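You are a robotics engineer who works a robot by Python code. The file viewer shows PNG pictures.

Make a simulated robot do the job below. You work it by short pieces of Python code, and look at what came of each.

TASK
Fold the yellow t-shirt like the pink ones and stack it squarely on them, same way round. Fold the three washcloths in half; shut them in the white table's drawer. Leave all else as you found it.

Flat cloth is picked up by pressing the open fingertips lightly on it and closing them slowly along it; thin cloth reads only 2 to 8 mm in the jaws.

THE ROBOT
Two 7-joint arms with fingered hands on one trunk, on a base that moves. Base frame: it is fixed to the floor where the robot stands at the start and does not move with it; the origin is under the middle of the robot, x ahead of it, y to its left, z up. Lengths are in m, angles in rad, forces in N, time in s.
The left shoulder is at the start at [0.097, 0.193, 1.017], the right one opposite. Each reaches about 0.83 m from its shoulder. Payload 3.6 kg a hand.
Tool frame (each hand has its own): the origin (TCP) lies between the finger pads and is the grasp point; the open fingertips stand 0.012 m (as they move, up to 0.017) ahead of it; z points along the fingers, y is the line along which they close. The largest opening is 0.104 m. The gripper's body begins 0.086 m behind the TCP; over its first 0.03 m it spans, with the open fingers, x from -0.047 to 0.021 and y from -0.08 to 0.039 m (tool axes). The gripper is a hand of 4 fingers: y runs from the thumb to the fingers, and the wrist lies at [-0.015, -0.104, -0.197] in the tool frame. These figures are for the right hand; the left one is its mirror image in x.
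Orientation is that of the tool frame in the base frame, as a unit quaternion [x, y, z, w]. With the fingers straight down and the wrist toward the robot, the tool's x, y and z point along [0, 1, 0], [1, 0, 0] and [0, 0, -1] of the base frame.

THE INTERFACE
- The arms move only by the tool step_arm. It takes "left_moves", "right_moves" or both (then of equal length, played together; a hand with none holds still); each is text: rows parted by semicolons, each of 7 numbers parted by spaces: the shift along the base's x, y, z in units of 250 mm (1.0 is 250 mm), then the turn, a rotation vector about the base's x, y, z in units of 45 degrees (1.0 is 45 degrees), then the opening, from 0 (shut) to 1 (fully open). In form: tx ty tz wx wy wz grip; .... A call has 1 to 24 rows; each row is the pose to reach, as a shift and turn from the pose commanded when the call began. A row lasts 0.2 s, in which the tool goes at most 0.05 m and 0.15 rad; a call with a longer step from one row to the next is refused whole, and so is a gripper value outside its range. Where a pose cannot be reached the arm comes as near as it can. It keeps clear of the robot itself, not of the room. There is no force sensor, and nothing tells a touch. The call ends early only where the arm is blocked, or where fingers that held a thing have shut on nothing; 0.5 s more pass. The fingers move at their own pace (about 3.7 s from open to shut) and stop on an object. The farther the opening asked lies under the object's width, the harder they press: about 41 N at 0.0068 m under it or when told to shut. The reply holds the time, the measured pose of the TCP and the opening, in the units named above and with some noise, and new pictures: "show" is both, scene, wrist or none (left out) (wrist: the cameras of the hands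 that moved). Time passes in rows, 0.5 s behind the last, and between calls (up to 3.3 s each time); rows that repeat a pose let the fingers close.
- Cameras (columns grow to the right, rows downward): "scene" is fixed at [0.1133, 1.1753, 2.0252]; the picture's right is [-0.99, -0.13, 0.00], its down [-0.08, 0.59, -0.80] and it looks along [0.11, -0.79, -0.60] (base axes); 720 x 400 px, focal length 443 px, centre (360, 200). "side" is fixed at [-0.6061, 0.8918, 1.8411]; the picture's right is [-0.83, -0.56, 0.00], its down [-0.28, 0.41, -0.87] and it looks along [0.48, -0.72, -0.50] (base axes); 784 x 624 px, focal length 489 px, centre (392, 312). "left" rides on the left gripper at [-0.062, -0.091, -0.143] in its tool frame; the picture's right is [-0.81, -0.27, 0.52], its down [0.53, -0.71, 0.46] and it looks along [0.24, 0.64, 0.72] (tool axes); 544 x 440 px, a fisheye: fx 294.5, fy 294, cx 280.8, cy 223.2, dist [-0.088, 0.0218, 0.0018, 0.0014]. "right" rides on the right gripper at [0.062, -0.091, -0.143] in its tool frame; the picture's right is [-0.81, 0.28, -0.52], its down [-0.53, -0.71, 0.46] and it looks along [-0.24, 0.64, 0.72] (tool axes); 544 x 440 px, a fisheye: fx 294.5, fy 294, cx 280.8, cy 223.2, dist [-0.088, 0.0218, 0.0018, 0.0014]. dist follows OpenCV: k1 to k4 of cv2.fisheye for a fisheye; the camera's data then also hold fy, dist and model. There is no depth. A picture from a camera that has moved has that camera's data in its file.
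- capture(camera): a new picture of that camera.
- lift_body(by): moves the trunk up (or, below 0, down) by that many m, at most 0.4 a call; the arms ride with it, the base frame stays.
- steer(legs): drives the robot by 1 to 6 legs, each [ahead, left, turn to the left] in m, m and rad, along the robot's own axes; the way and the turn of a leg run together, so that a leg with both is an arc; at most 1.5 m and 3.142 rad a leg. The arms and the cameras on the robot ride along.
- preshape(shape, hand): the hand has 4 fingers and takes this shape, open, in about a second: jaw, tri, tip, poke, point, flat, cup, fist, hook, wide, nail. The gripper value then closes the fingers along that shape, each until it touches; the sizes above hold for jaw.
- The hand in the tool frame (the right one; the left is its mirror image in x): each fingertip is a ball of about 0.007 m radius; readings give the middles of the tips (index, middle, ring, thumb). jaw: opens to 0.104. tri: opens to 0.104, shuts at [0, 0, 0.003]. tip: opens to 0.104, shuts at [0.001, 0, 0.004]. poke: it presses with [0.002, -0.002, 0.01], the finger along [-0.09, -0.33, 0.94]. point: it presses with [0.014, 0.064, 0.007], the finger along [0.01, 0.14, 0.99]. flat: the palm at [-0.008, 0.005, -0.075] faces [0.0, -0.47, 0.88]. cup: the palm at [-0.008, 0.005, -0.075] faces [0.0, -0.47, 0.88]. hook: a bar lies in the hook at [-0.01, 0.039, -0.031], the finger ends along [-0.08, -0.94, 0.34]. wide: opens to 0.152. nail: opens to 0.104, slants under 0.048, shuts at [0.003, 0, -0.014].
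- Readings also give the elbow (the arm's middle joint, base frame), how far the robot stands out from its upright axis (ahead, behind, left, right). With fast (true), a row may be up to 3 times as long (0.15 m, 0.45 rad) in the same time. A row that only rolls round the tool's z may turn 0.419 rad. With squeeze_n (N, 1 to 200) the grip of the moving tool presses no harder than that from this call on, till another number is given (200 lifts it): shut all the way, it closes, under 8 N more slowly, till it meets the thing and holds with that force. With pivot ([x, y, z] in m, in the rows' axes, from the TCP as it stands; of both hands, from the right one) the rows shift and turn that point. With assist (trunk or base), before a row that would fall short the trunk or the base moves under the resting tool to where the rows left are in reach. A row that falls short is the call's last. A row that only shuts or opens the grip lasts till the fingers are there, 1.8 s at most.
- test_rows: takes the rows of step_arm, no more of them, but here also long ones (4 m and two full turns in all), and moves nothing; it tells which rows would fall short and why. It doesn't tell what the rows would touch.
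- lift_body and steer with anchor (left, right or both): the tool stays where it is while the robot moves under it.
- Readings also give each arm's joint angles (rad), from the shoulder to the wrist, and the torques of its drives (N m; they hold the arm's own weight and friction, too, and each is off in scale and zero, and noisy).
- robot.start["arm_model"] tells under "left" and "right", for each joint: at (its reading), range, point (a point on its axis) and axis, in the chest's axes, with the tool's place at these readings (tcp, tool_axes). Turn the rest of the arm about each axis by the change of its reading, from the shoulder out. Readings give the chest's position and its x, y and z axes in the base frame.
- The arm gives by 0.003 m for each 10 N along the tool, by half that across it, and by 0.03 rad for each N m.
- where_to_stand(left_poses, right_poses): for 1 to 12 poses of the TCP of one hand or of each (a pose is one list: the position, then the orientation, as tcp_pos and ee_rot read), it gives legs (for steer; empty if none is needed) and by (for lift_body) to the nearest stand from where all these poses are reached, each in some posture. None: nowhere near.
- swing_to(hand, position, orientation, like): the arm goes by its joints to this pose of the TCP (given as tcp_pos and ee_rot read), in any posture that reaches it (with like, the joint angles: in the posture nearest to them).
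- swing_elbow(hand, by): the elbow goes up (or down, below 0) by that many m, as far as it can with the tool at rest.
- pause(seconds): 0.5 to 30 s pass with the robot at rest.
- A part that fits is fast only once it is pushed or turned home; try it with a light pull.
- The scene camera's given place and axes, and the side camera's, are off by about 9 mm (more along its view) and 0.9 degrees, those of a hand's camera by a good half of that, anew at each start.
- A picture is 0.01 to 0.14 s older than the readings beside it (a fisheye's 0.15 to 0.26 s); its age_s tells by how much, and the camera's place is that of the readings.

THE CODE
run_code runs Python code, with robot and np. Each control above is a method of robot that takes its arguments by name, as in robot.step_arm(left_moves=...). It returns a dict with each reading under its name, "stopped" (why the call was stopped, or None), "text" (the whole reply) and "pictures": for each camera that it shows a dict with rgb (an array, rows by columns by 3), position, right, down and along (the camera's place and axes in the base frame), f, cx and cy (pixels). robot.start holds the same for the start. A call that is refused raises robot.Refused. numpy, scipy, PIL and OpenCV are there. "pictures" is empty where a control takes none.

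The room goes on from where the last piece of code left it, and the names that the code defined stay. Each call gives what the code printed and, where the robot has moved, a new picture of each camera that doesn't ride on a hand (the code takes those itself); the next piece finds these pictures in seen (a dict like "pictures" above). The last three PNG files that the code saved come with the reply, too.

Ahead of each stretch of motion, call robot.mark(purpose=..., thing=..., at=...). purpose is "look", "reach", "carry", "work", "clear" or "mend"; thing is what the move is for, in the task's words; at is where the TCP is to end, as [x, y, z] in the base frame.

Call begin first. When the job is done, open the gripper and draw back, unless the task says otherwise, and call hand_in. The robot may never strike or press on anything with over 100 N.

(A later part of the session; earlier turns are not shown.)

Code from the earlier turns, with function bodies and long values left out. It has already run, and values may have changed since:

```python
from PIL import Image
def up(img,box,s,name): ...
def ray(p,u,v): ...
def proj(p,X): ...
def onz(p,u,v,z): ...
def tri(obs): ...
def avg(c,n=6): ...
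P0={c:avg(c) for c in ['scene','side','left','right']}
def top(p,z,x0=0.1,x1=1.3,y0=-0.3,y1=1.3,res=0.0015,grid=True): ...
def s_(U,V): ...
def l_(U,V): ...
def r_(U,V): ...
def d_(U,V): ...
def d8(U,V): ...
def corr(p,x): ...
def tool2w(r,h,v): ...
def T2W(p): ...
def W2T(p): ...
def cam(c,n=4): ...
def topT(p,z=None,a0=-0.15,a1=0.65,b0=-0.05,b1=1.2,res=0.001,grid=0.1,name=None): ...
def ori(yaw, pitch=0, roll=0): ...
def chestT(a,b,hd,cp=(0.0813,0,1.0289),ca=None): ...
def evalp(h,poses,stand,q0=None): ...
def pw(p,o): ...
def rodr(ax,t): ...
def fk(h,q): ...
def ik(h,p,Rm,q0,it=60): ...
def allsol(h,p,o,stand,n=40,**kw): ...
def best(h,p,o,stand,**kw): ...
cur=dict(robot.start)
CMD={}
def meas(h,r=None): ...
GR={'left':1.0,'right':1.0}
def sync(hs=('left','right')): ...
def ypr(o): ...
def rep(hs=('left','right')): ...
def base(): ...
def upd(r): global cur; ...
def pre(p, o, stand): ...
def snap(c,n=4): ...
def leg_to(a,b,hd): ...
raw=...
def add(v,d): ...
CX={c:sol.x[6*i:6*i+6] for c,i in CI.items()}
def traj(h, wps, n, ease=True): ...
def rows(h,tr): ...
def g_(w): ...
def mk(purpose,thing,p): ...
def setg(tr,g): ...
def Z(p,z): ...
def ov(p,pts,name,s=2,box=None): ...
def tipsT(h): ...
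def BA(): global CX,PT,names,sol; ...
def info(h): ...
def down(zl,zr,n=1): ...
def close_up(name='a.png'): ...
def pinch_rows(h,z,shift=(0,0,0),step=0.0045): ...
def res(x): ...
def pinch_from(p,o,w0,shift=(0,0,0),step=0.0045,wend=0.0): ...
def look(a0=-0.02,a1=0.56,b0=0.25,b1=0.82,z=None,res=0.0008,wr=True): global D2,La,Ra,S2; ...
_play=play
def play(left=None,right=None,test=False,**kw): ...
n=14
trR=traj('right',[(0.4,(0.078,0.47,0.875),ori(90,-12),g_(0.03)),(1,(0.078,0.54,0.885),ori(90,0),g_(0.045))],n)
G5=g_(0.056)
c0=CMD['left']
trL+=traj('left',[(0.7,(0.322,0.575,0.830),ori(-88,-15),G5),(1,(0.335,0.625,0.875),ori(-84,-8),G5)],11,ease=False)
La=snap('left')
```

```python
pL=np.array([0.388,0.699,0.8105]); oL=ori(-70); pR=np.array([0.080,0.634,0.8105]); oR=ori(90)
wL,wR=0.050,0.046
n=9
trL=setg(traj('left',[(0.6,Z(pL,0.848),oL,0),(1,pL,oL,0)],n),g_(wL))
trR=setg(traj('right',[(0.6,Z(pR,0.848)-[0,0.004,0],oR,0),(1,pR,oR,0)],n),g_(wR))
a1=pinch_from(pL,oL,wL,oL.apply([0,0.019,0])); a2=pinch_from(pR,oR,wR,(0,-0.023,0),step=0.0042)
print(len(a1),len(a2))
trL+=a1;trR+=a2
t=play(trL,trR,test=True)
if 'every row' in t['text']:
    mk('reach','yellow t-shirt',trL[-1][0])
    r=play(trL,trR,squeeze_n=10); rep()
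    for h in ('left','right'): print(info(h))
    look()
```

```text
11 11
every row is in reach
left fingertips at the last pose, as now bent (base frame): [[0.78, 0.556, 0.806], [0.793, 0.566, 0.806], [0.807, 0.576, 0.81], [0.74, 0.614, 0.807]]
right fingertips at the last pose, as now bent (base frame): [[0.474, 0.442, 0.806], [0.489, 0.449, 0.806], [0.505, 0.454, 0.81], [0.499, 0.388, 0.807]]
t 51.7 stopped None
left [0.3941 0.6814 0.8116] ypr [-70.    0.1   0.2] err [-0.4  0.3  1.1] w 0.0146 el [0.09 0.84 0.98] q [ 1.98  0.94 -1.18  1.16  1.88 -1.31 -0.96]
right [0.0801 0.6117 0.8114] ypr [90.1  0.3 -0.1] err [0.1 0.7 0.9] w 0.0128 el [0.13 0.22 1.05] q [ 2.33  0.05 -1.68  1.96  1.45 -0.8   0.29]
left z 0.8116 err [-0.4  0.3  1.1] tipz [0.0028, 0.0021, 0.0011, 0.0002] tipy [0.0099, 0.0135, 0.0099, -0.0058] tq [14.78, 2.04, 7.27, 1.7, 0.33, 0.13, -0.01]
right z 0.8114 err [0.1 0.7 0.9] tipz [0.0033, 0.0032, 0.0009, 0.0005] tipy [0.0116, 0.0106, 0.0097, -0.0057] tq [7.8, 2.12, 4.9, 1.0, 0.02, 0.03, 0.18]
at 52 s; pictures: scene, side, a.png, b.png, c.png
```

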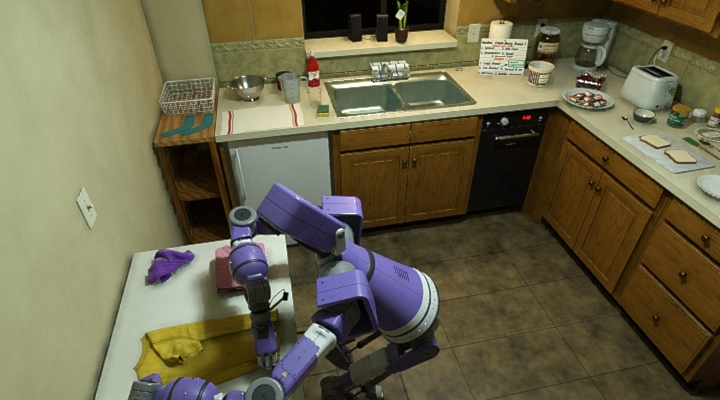

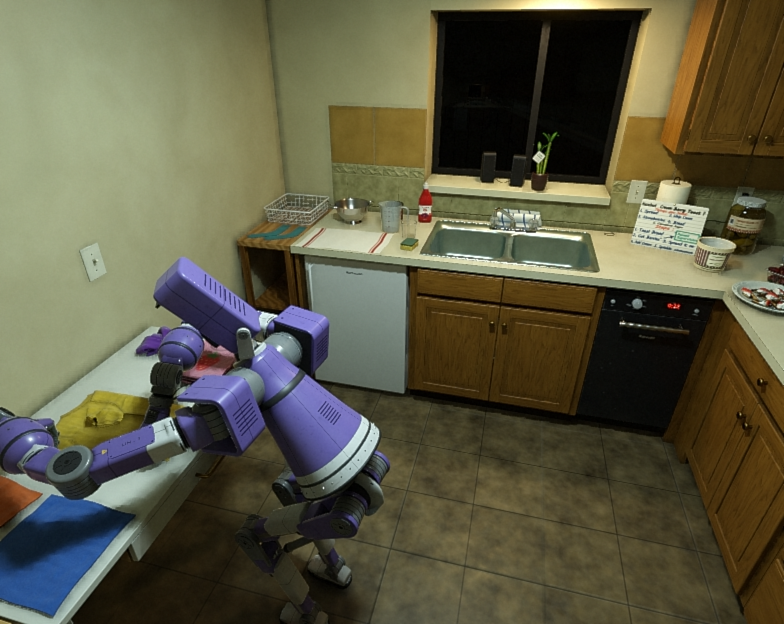

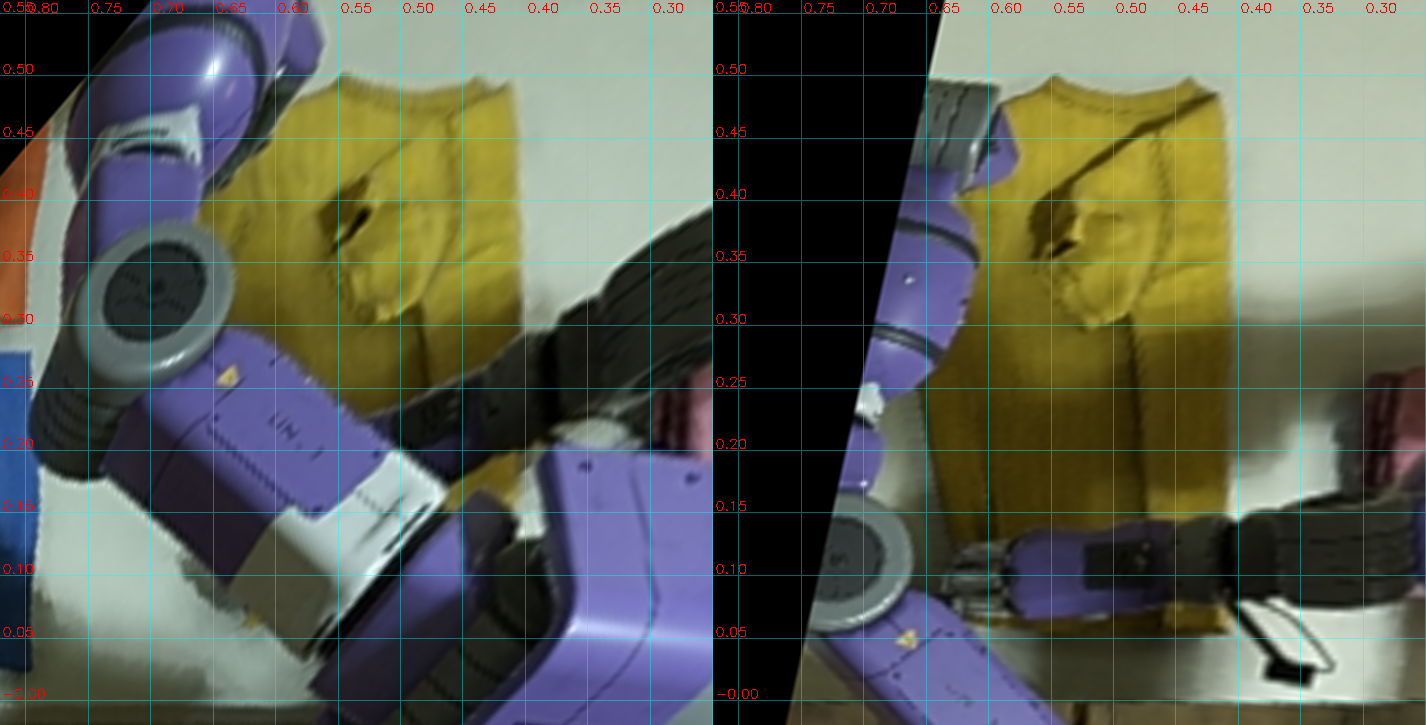

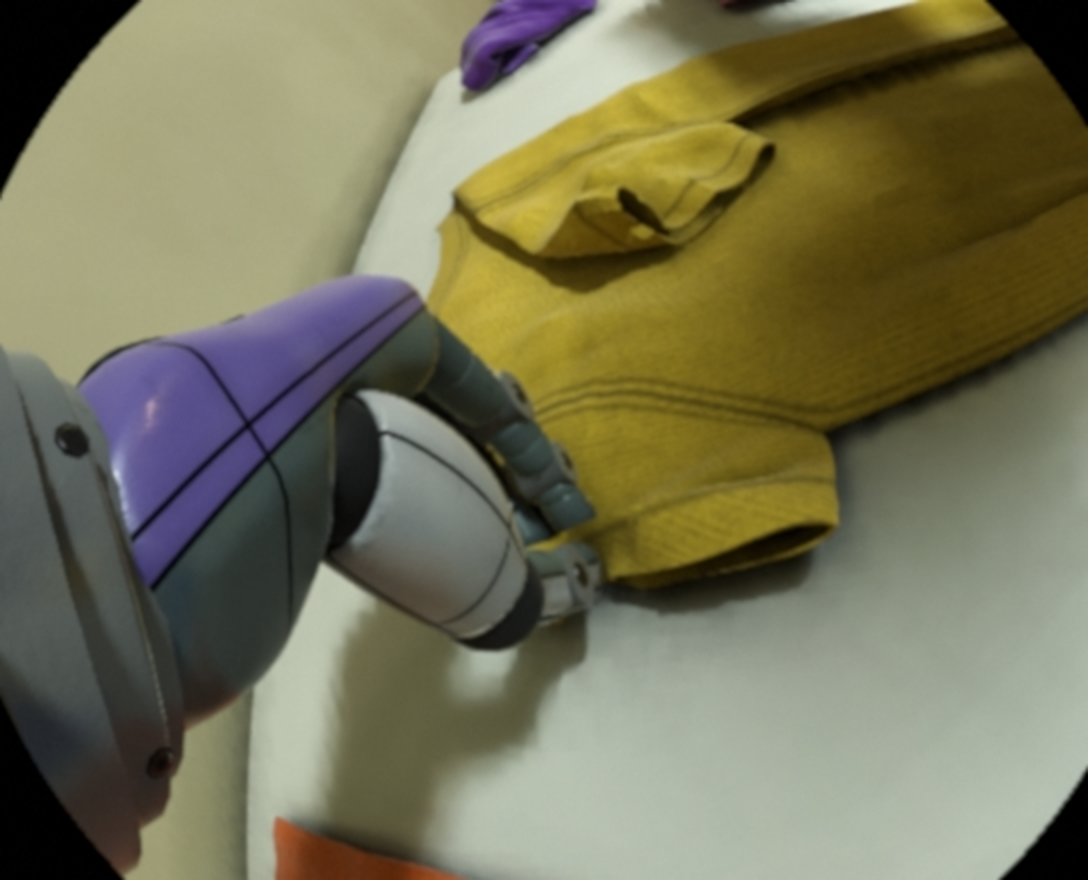

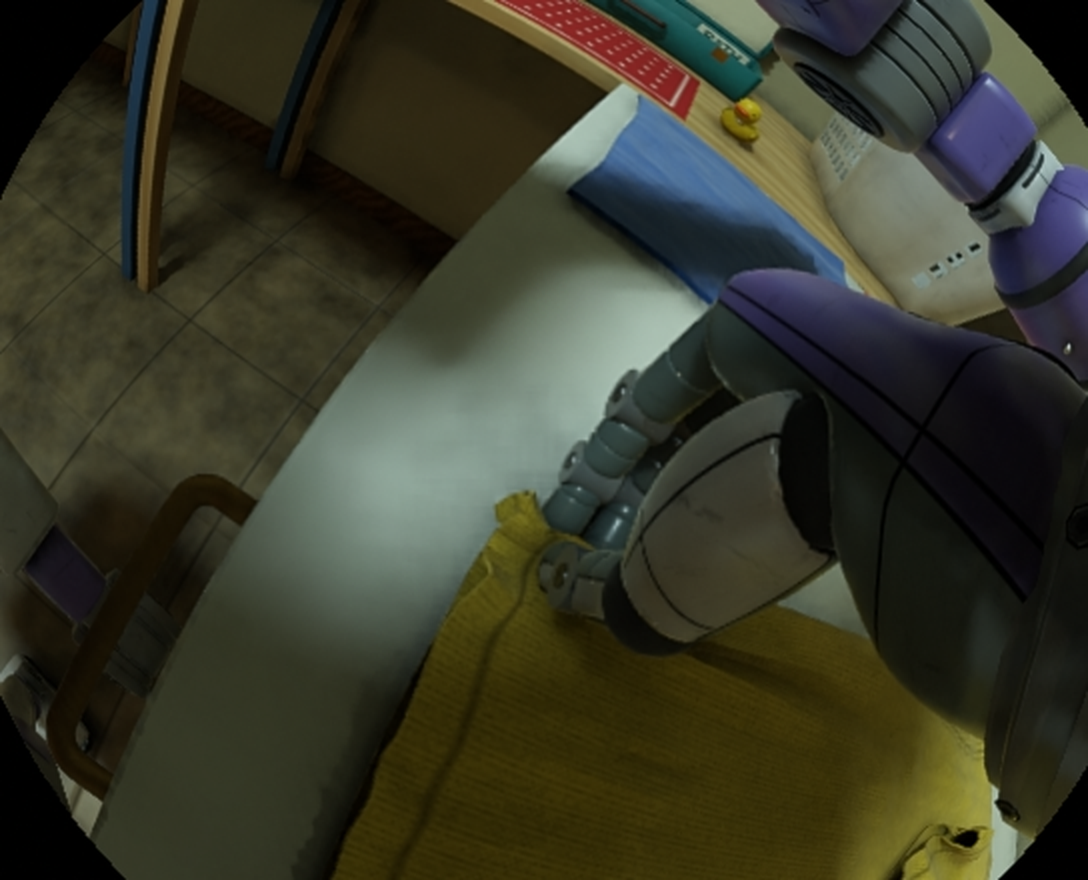

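```python
n=17
trL=traj('left',[(0.25,(0.394,0.655,0.862),ori(-74,-5),0),(0.55,(0.393,0.580,0.905),ori(-82,-15),0),(0.8,(0.392,0.522,0.874),ori(-88,-25),0),(1,(0.392,0.502,0.836),ori(-90,-30),0)],n)
trR=traj('right',[(0.25,(0.080,0.603,0.832),ori(90,5),0),(0.55,(0.080,0.580,0.850),ori(90,13),0),(0.8,(0.080,0.568,0.842),ori(90,21),0),(1,(0.080,0.566,0.825),ori(90,26),0)],n)
t=play(trL,trR,test=True)
if 'every row' in t['text']:
    mk('work','yellow t-shirt',trL[-1][0])
    r=play(trL,trR); rep()
    for h in ('left','right'): print(info(h))
    look()
```

```text
every row is in reach
left fingertips at the last pose, as now bent (base frame): [[0.817, 0.408, 0.829], [0.833, 0.412, 0.827], [0.848, 0.418, 0.83], [0.817, 0.421, 0.839]]
right fingertips at the last pose, as now bent (base frame): [[0.495, 0.383, 0.827], [0.51, 0.388, 0.827], [0.528, 0.391, 0.828], [0.504, 0.37, 0.822]]
t 55.7 stopped None
left [0.392  0.5023 0.8357] ypr [-90.2 -30.   -0. ] err [ 0.   0.3 -0.3] w 0.0085 el [0.17 0.66 1.03] q [ 2.24  0.32 -1.45  0.92  1.6  -1.61 -0.84]
right [0.0802 0.5655 0.8248] ypr [90.1 26.  -0.3] err [ 0.2 -0.5 -0.2] w 0.0058 el [0.09 0.1  0.97] q [ 2.08  0.48 -1.65  2.23  1.22 -0.44  0.18]
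left z 0.8357 err [ 0.   0.3 -0.3] tipz [0.0031, 0.0026, 0.0014, 0.0002] tipy [0.0088, 0.0082, 0.0065, -0.0058] tq [19.39, 1.1, 7.04, 0.66, 0.11, 0.09, -0.01]
right z 0.8248 err [ 0.2 -0.5 -0.2] tipz [0.0039, 0.0026, 0.001, 0.0009] tipy [0.01, 0.0082, 0.0042, -0.0049] tq [8.03, 0.17, 5.63, 2.67, 0.12, 0.76, 0.15]
at 56 s; pictures: scene, side, a.png, b.png, c.png
```

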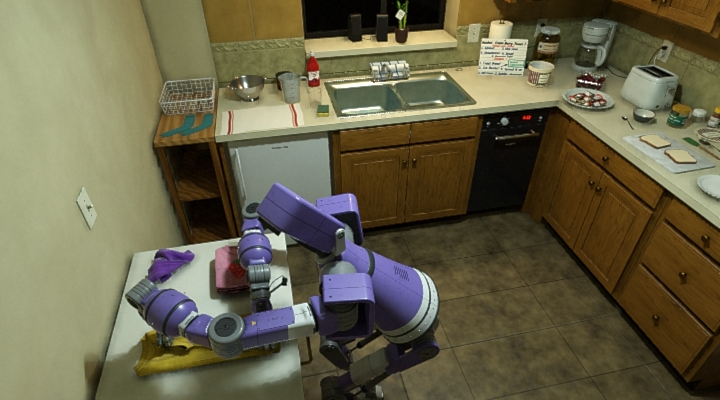

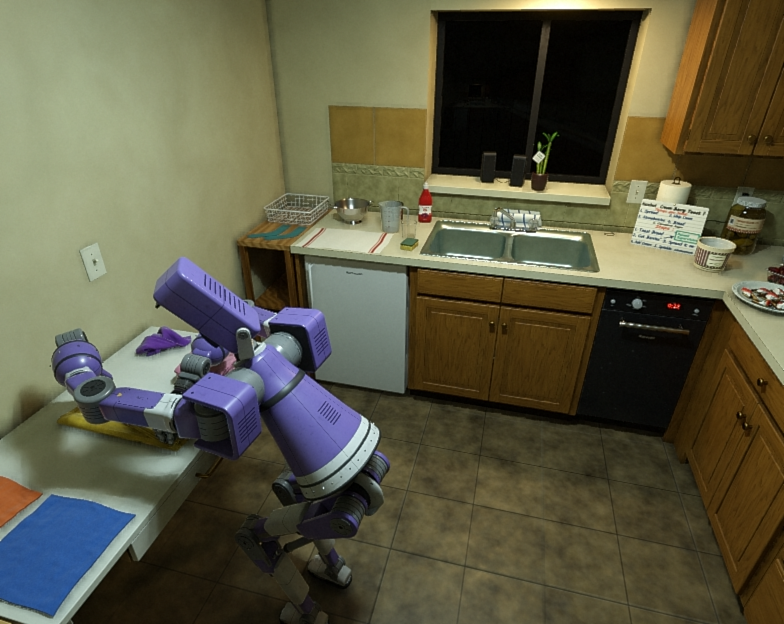

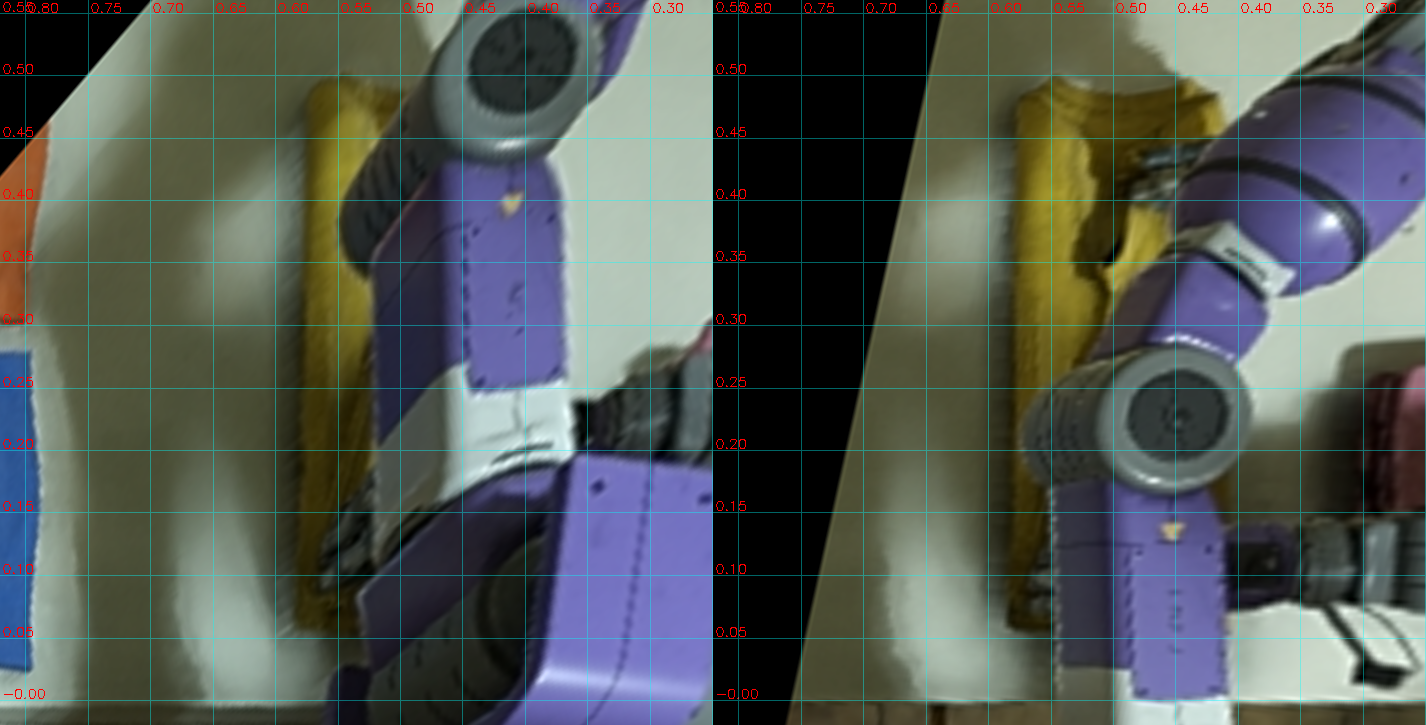

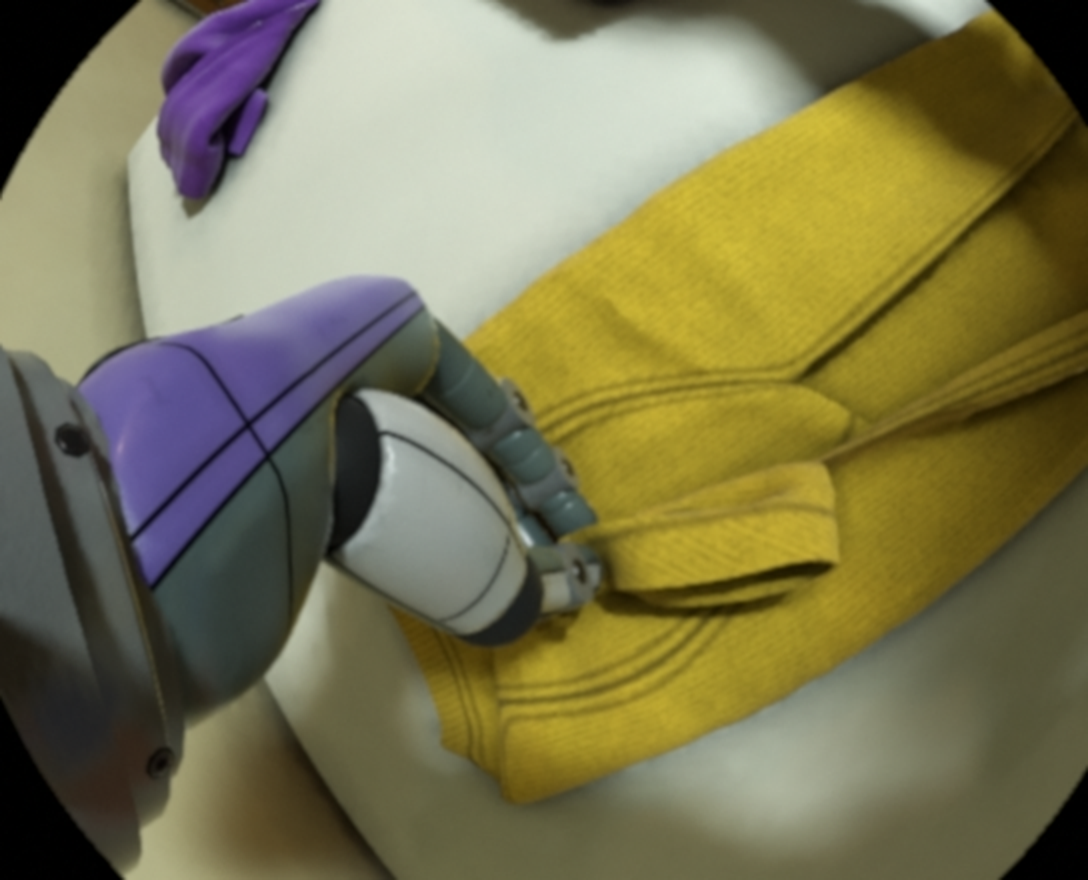

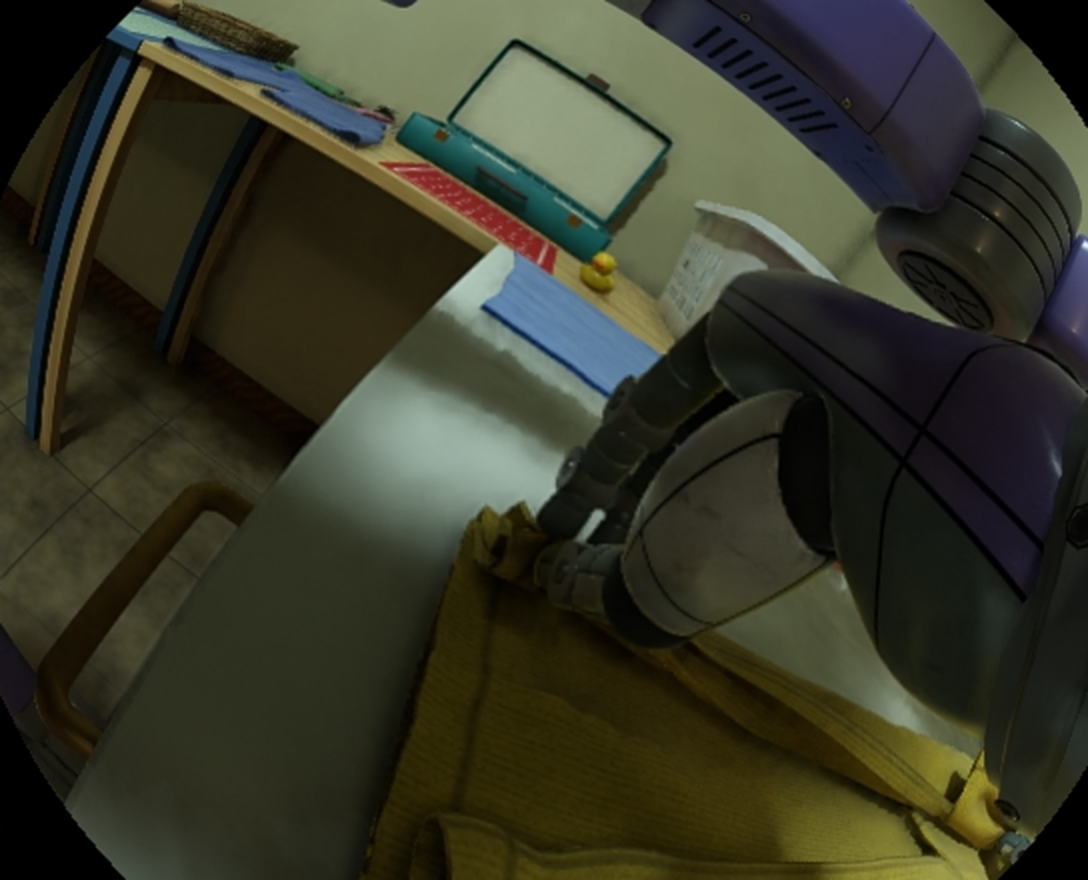

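```python
i1=topT(La,0.811,0.0,0.55,0.35,0.65,0.0005,0.05);i2=topT(Ra,0.811,0.0,0.55,0.35,0.65,0.0005,0.05)
Image.fromarray(np.hstack([i1,i2])).save('a.png')
i1=topT(corr(P0['scene'],CX['scene']),0.853,0.0,0.35,0.0,0.4,0.0005,0.05);i2=topT(corr(raw['L2'][1],CX['left']),0.853,0.0,0.35,0.0,0.4,0.0005,0.05)
Image.fromarray(np.hstack([i1,i2])).save('b.png')
```

```text
at 56 s; pictures: a.png, b.png
```

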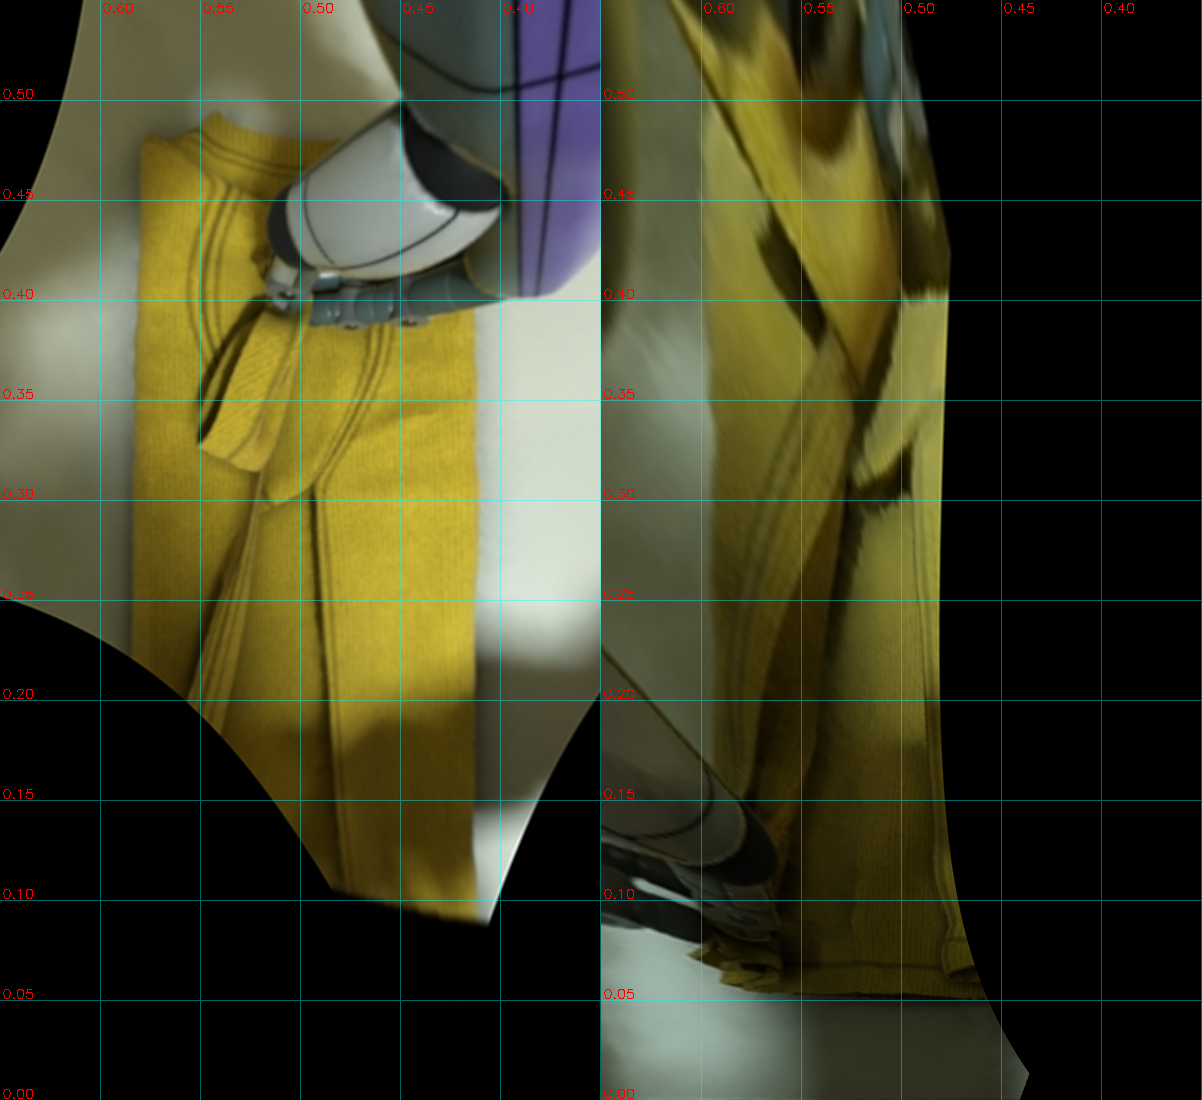

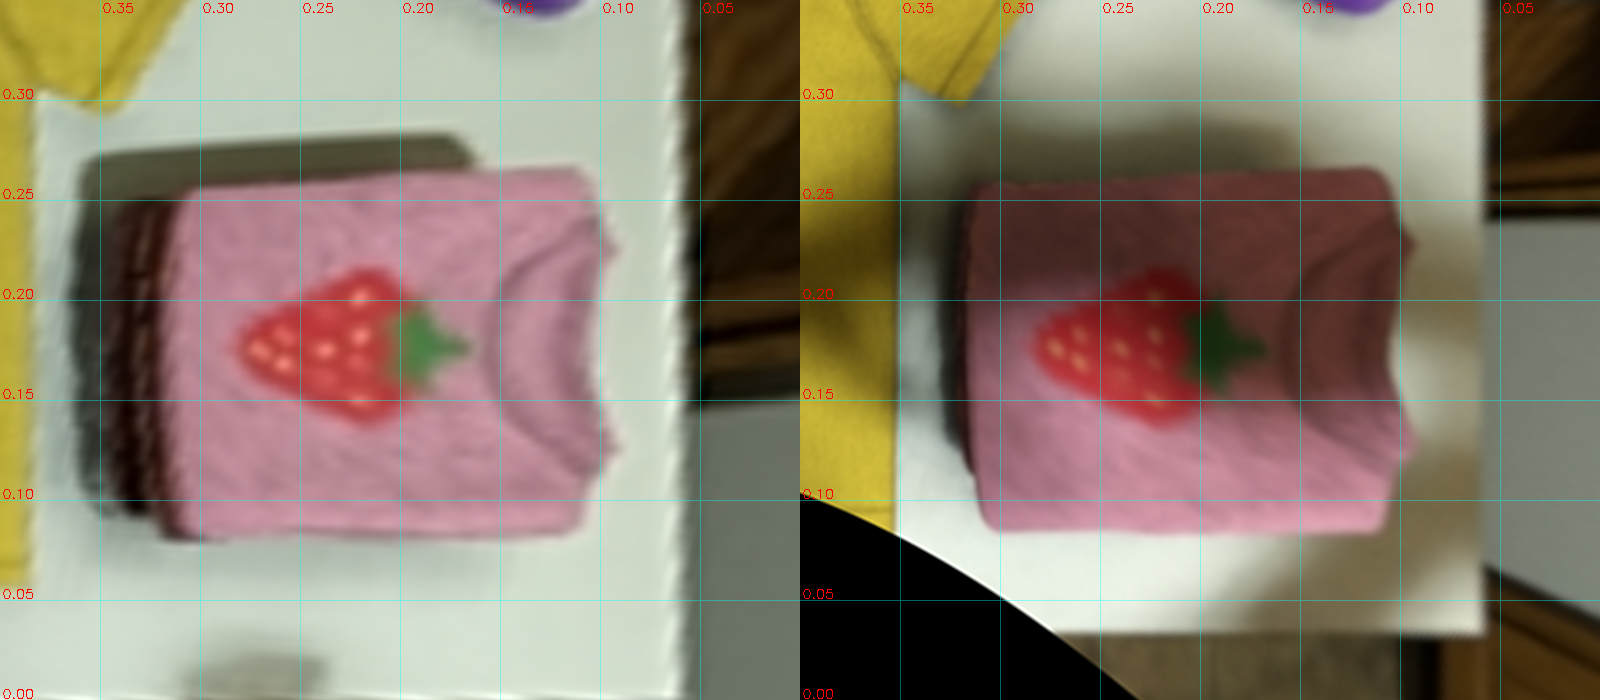

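```python
n=20
trL=traj('left',[(0.2,(0.392,0.494,0.838),ori(-90,-16),g_(0.028)),(0.42,(0.388,0.478,0.833),ori(-88,6),g_(0.046)),(0.78,(0.352,0.405,0.831),ori(-86,10),g_(0.05)),(1,(0.35,0.39,0.885),ori(-80,5),g_(0.056))],n,ease=False)
trR=traj('right',[(0.2,(0.080,0.557,0.830),ori(90,12),g_(0.025)),(0.42,(0.080,0.543,0.835),ori(90,-10),g_(0.04)),(0.78,(0.080,0.485,0.834),ori(90,-15),g_(0.04)),(1,(0.085,0.465,0.885),ori(85,-8),g_(0.05))],n,ease=False)
t=play(trL,trR,test=True)
if 'every row' in t['text']:
    mk('clear','yellow t-shirt',trL[-1][0])
    r=play(trL,trR); rep()
    look()
```

```text
every row is in reach
left fingertips at the last pose, as now bent (base frame): [[0.816, 0.286, 0.883], [0.831, 0.294, 0.883], [0.844, 0.305, 0.884], [0.813, 0.302, 0.883]]
right fingertips at the last pose, as now bent (base frame): [[0.533, 0.288, 0.88], [0.55, 0.29, 0.881], [0.568, 0.291, 0.883], [0.542, 0.275, 0.885]]
t 60.3 stopped None
left [0.3497 0.3903 0.8843] ypr [-80.1   5.    0. ] err [-0.3  0.3 -0.7] w 0.0547 el [0.16 0.72 1.  ] q [ 2.13  0.52 -1.24  1.38  1.75 -1.17 -0.46]
right [0.085  0.465  0.8847] ypr [84.9 -8.  -0. ] err [-0.   0.  -0.3] w 0.0495 el [0.08 0.1  1.1 ] q [ 2.52  0.47 -1.58  2.21  1.79 -1.01  0.16]
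at 60 s; pictures: scene, side, a.png, b.png, c.png
```

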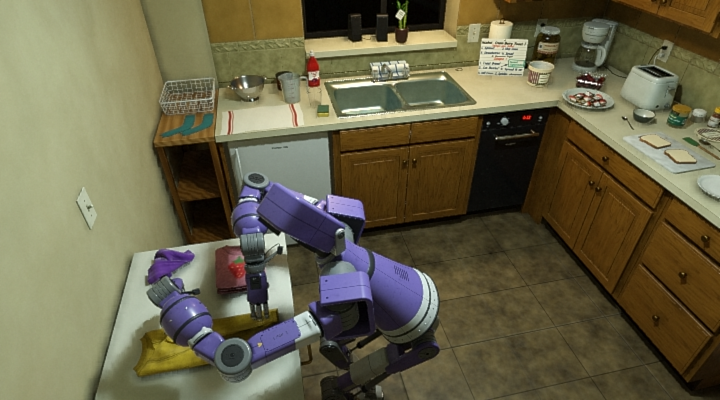

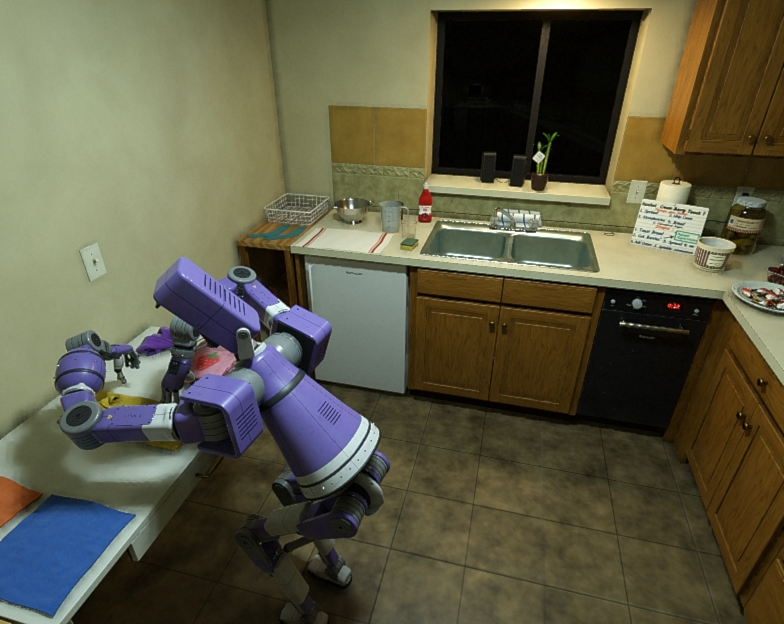

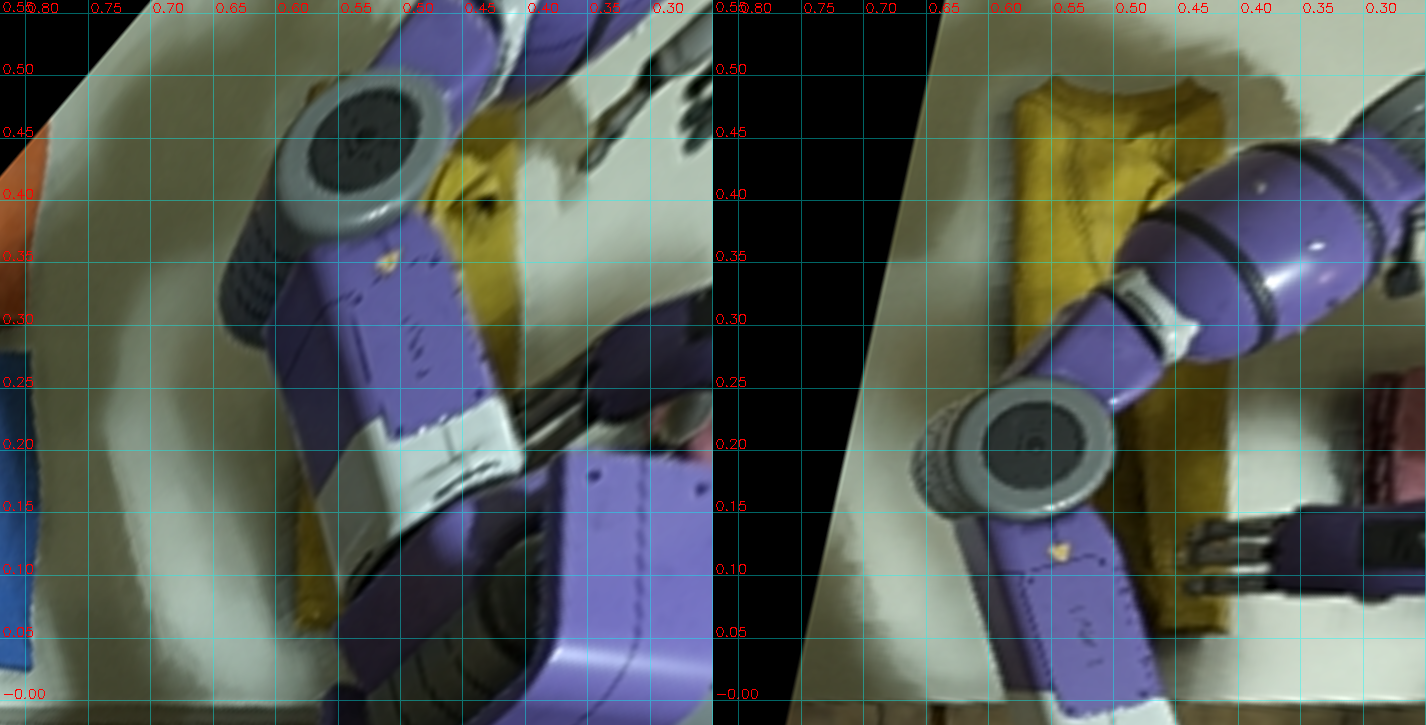

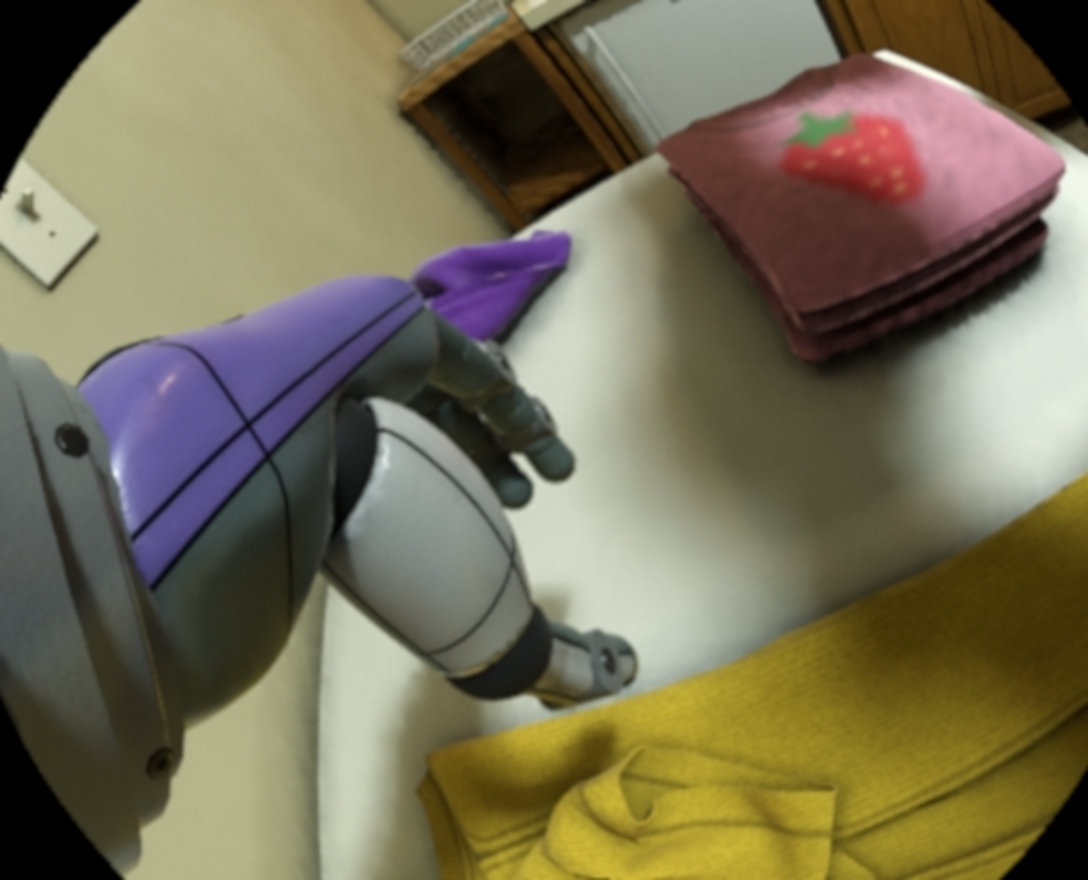

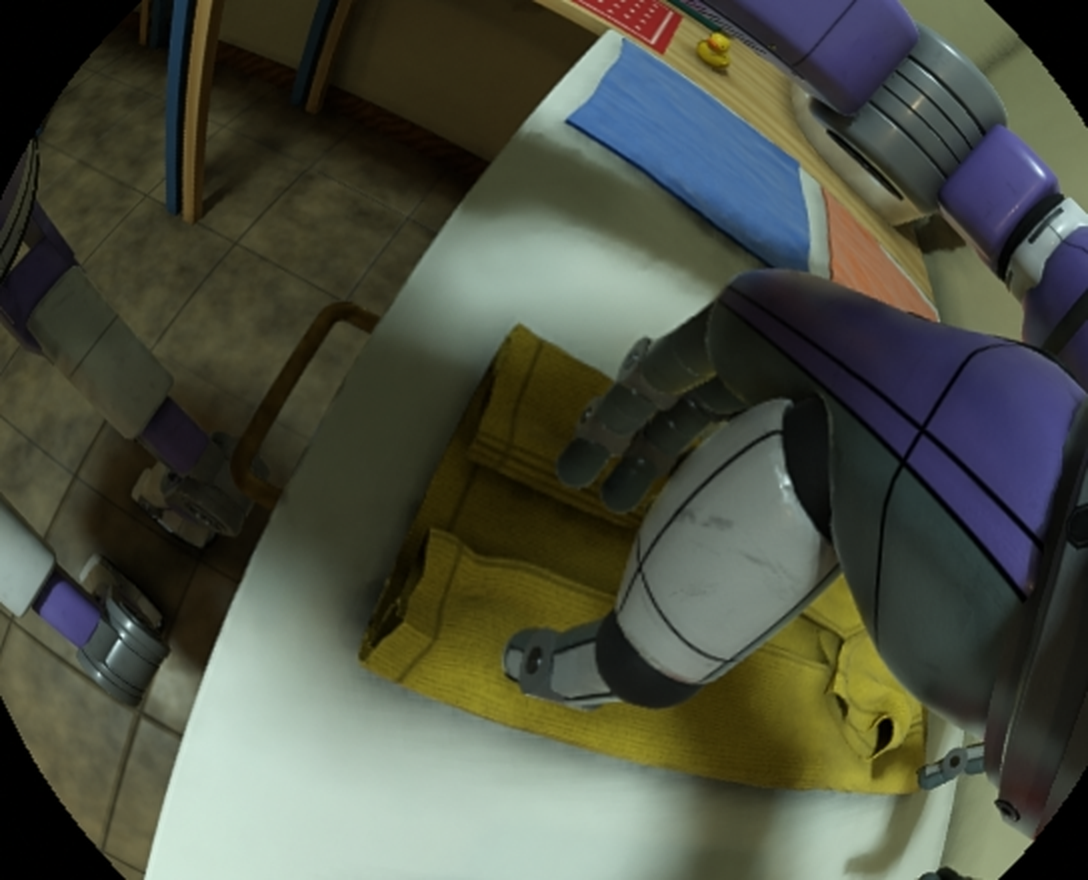

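```python
oL=ori(-12,0,-8);oR=ori(12,0,8); pL=np.array([0.455,0.556,0.8125]);pR=np.array([0.455,0.437,0.8125]); w=0.052
n=17
trL=setg(traj('left',[(0.45,(0.41,0.56,0.90),ori(-45,0,-4),0),(0.8,(0.45,0.565,0.875),ori(-16,0,-8),0),(1,Z(pL,0.85),oL,0)],n),g_(w))
trR=setg(traj('right',[(0.4,(0.18,0.42,0.895),ori(58,-4,3),0),(0.8,(0.41,0.425,0.88),ori(20,0,7),0),(1,Z(pR,0.85),oR,0)],n),g_(w))
t=play(trL,trR,test=True)
if 'every row' in t['text']:
    mk('reach','yellow t-shirt',trR[-1][0])
    r=play(trL,trR); rep()
    La=snap('left');Ra=snap('right')
    pts=[Z(t_,0.81) for h in ('left','right') for t_ in tipsT(h)]
    ov(La,pts,'a.png');ov(Ra,pts,'b.png')
```

```text
every row is in reach
left fingertips at the last pose, as now bent (base frame): [[0.896, 0.486, 0.847], [0.894, 0.503, 0.844], [0.892, 0.52, 0.846], [0.825, 0.483, 0.847]]
right fingertips at the last pose, as now bent (base frame): [[0.923, 0.398, 0.847], [0.934, 0.384, 0.845], [0.942, 0.369, 0.845], [0.872, 0.359, 0.847]]
Traceback (most recent call last):
  File "code36", line 9, in <module>
    r=play(trL,trR); rep()
  File "code29", line 4, in play
    r=_play(left,right,test,**kw)
  File "code15", line 28, in play
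    r=upd(robot.step_arm(**a,**kw))
          ~~~~~~~~~~~~~~^^^^^^^^^^
Refused: row 10 steps farther than a row can; nothing moved
at 60 s; pictures: scene, side
```

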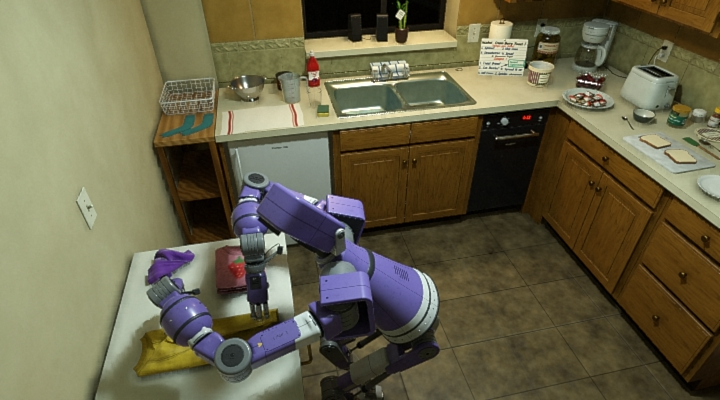

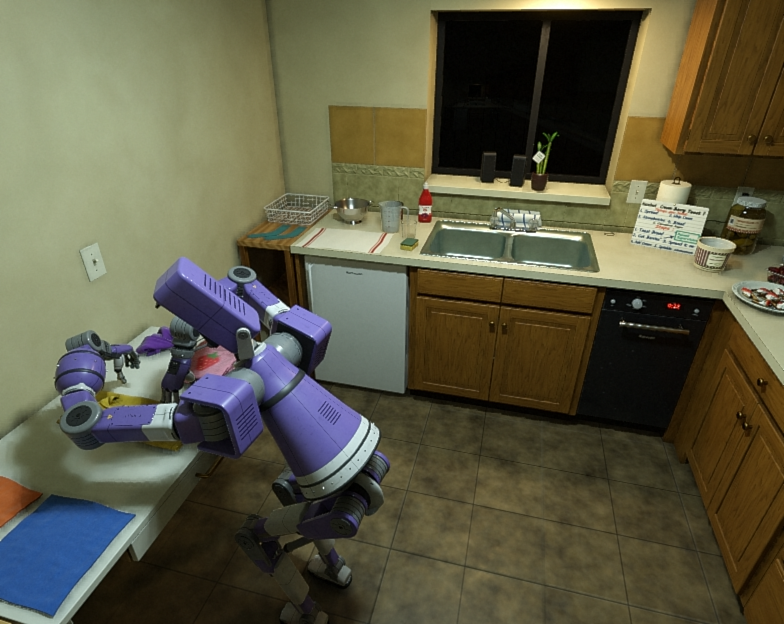

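```python
def steps(h,tr):
    p,o=CMD[h]; mp=mo=0
    for q,r_,_ in tr:
        mp=max(mp,np.linalg.norm(np.array(q)-p)); mo=max(mo,(r_*o.inv()).magnitude()); p,o=np.array(q),r_
    return mp,mo
def fit(wl=None,wr=None,nmin=4,vp=0.046,vo=0.14,ease=True):
    for n in range(nmin,25):
        tl=None if wl is None else traj('left',wl,n,ease); tr=None if wr is None else traj('right',wr,n,ease)
        if all(steps(h,t)[0]<=vp and steps(h,t)[1]<=vo for h,t in (('left',tl),('right',tr)) if t is not None): return tl,tr
    print('too long',[steps(h,t) for h,t in (('left',tl),('right',tr)) if t is not None]); return tl,tr
def go(tl,tr,purpose,thing,**kw):
    a={}
    if tl is not None:a['left_moves']=rows('left',tl)
    if tr is not None:a['right_moves']=rows('right',tr)
    t=robot.test_rows(**a)['text']
    if 'every row' not in t: print(t); return None
    mk(purpose,thing,(tr if tr is not None else tl)[-1][0]); r=play(tl,tr,**kw); rep(); return r
G=g_(w)
trL,trR=fit([(0.45,(0.41,0.56,0.90),ori(-45,0,-4),G),(0.8,(0.45,0.565,0.875),ori(-16,0,-8),G),(1,Z(pL,0.85),oL,G)],[(0.33,(0.18,0.42,0.895),ori(58,-4,3),G),(0.8,(0.41,0.425,0.88),ori(20,0,7),G),(1,Z(pR,0.85),oR,G)])
go(trL,trR,'reach','yellow t-shirt')
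La=snap('left');Ra=snap('right')
pts=[Z(t_,0.81) for h in ('left','right') for t_ in tipsT(h)]
ov(La,pts,'a.png');ov(Ra,pts,'b.png')
```

```text
t 64.0 stopped None
left [0.4551 0.5561 0.8497] ypr [-12.1  -0.1  -8. ] err [ 0.1  0.1 -0.3] w 0.0532 el [0.13 0.79 1.01] q [ 2.15  0.75 -1.38  1.37  1.26 -1.09  0.61]
right [0.4551 0.4377 0.8499] ypr [11.9 -0.1  8.1] err [ 0.1  0.7 -0.1] w 0.0507 el [0.12 0.21 1.05] q [ 2.34  0.09 -1.73  0.93  1.51 -0.91  0.64]
at 64 s; pictures: scene, side, a.png, b.png
```

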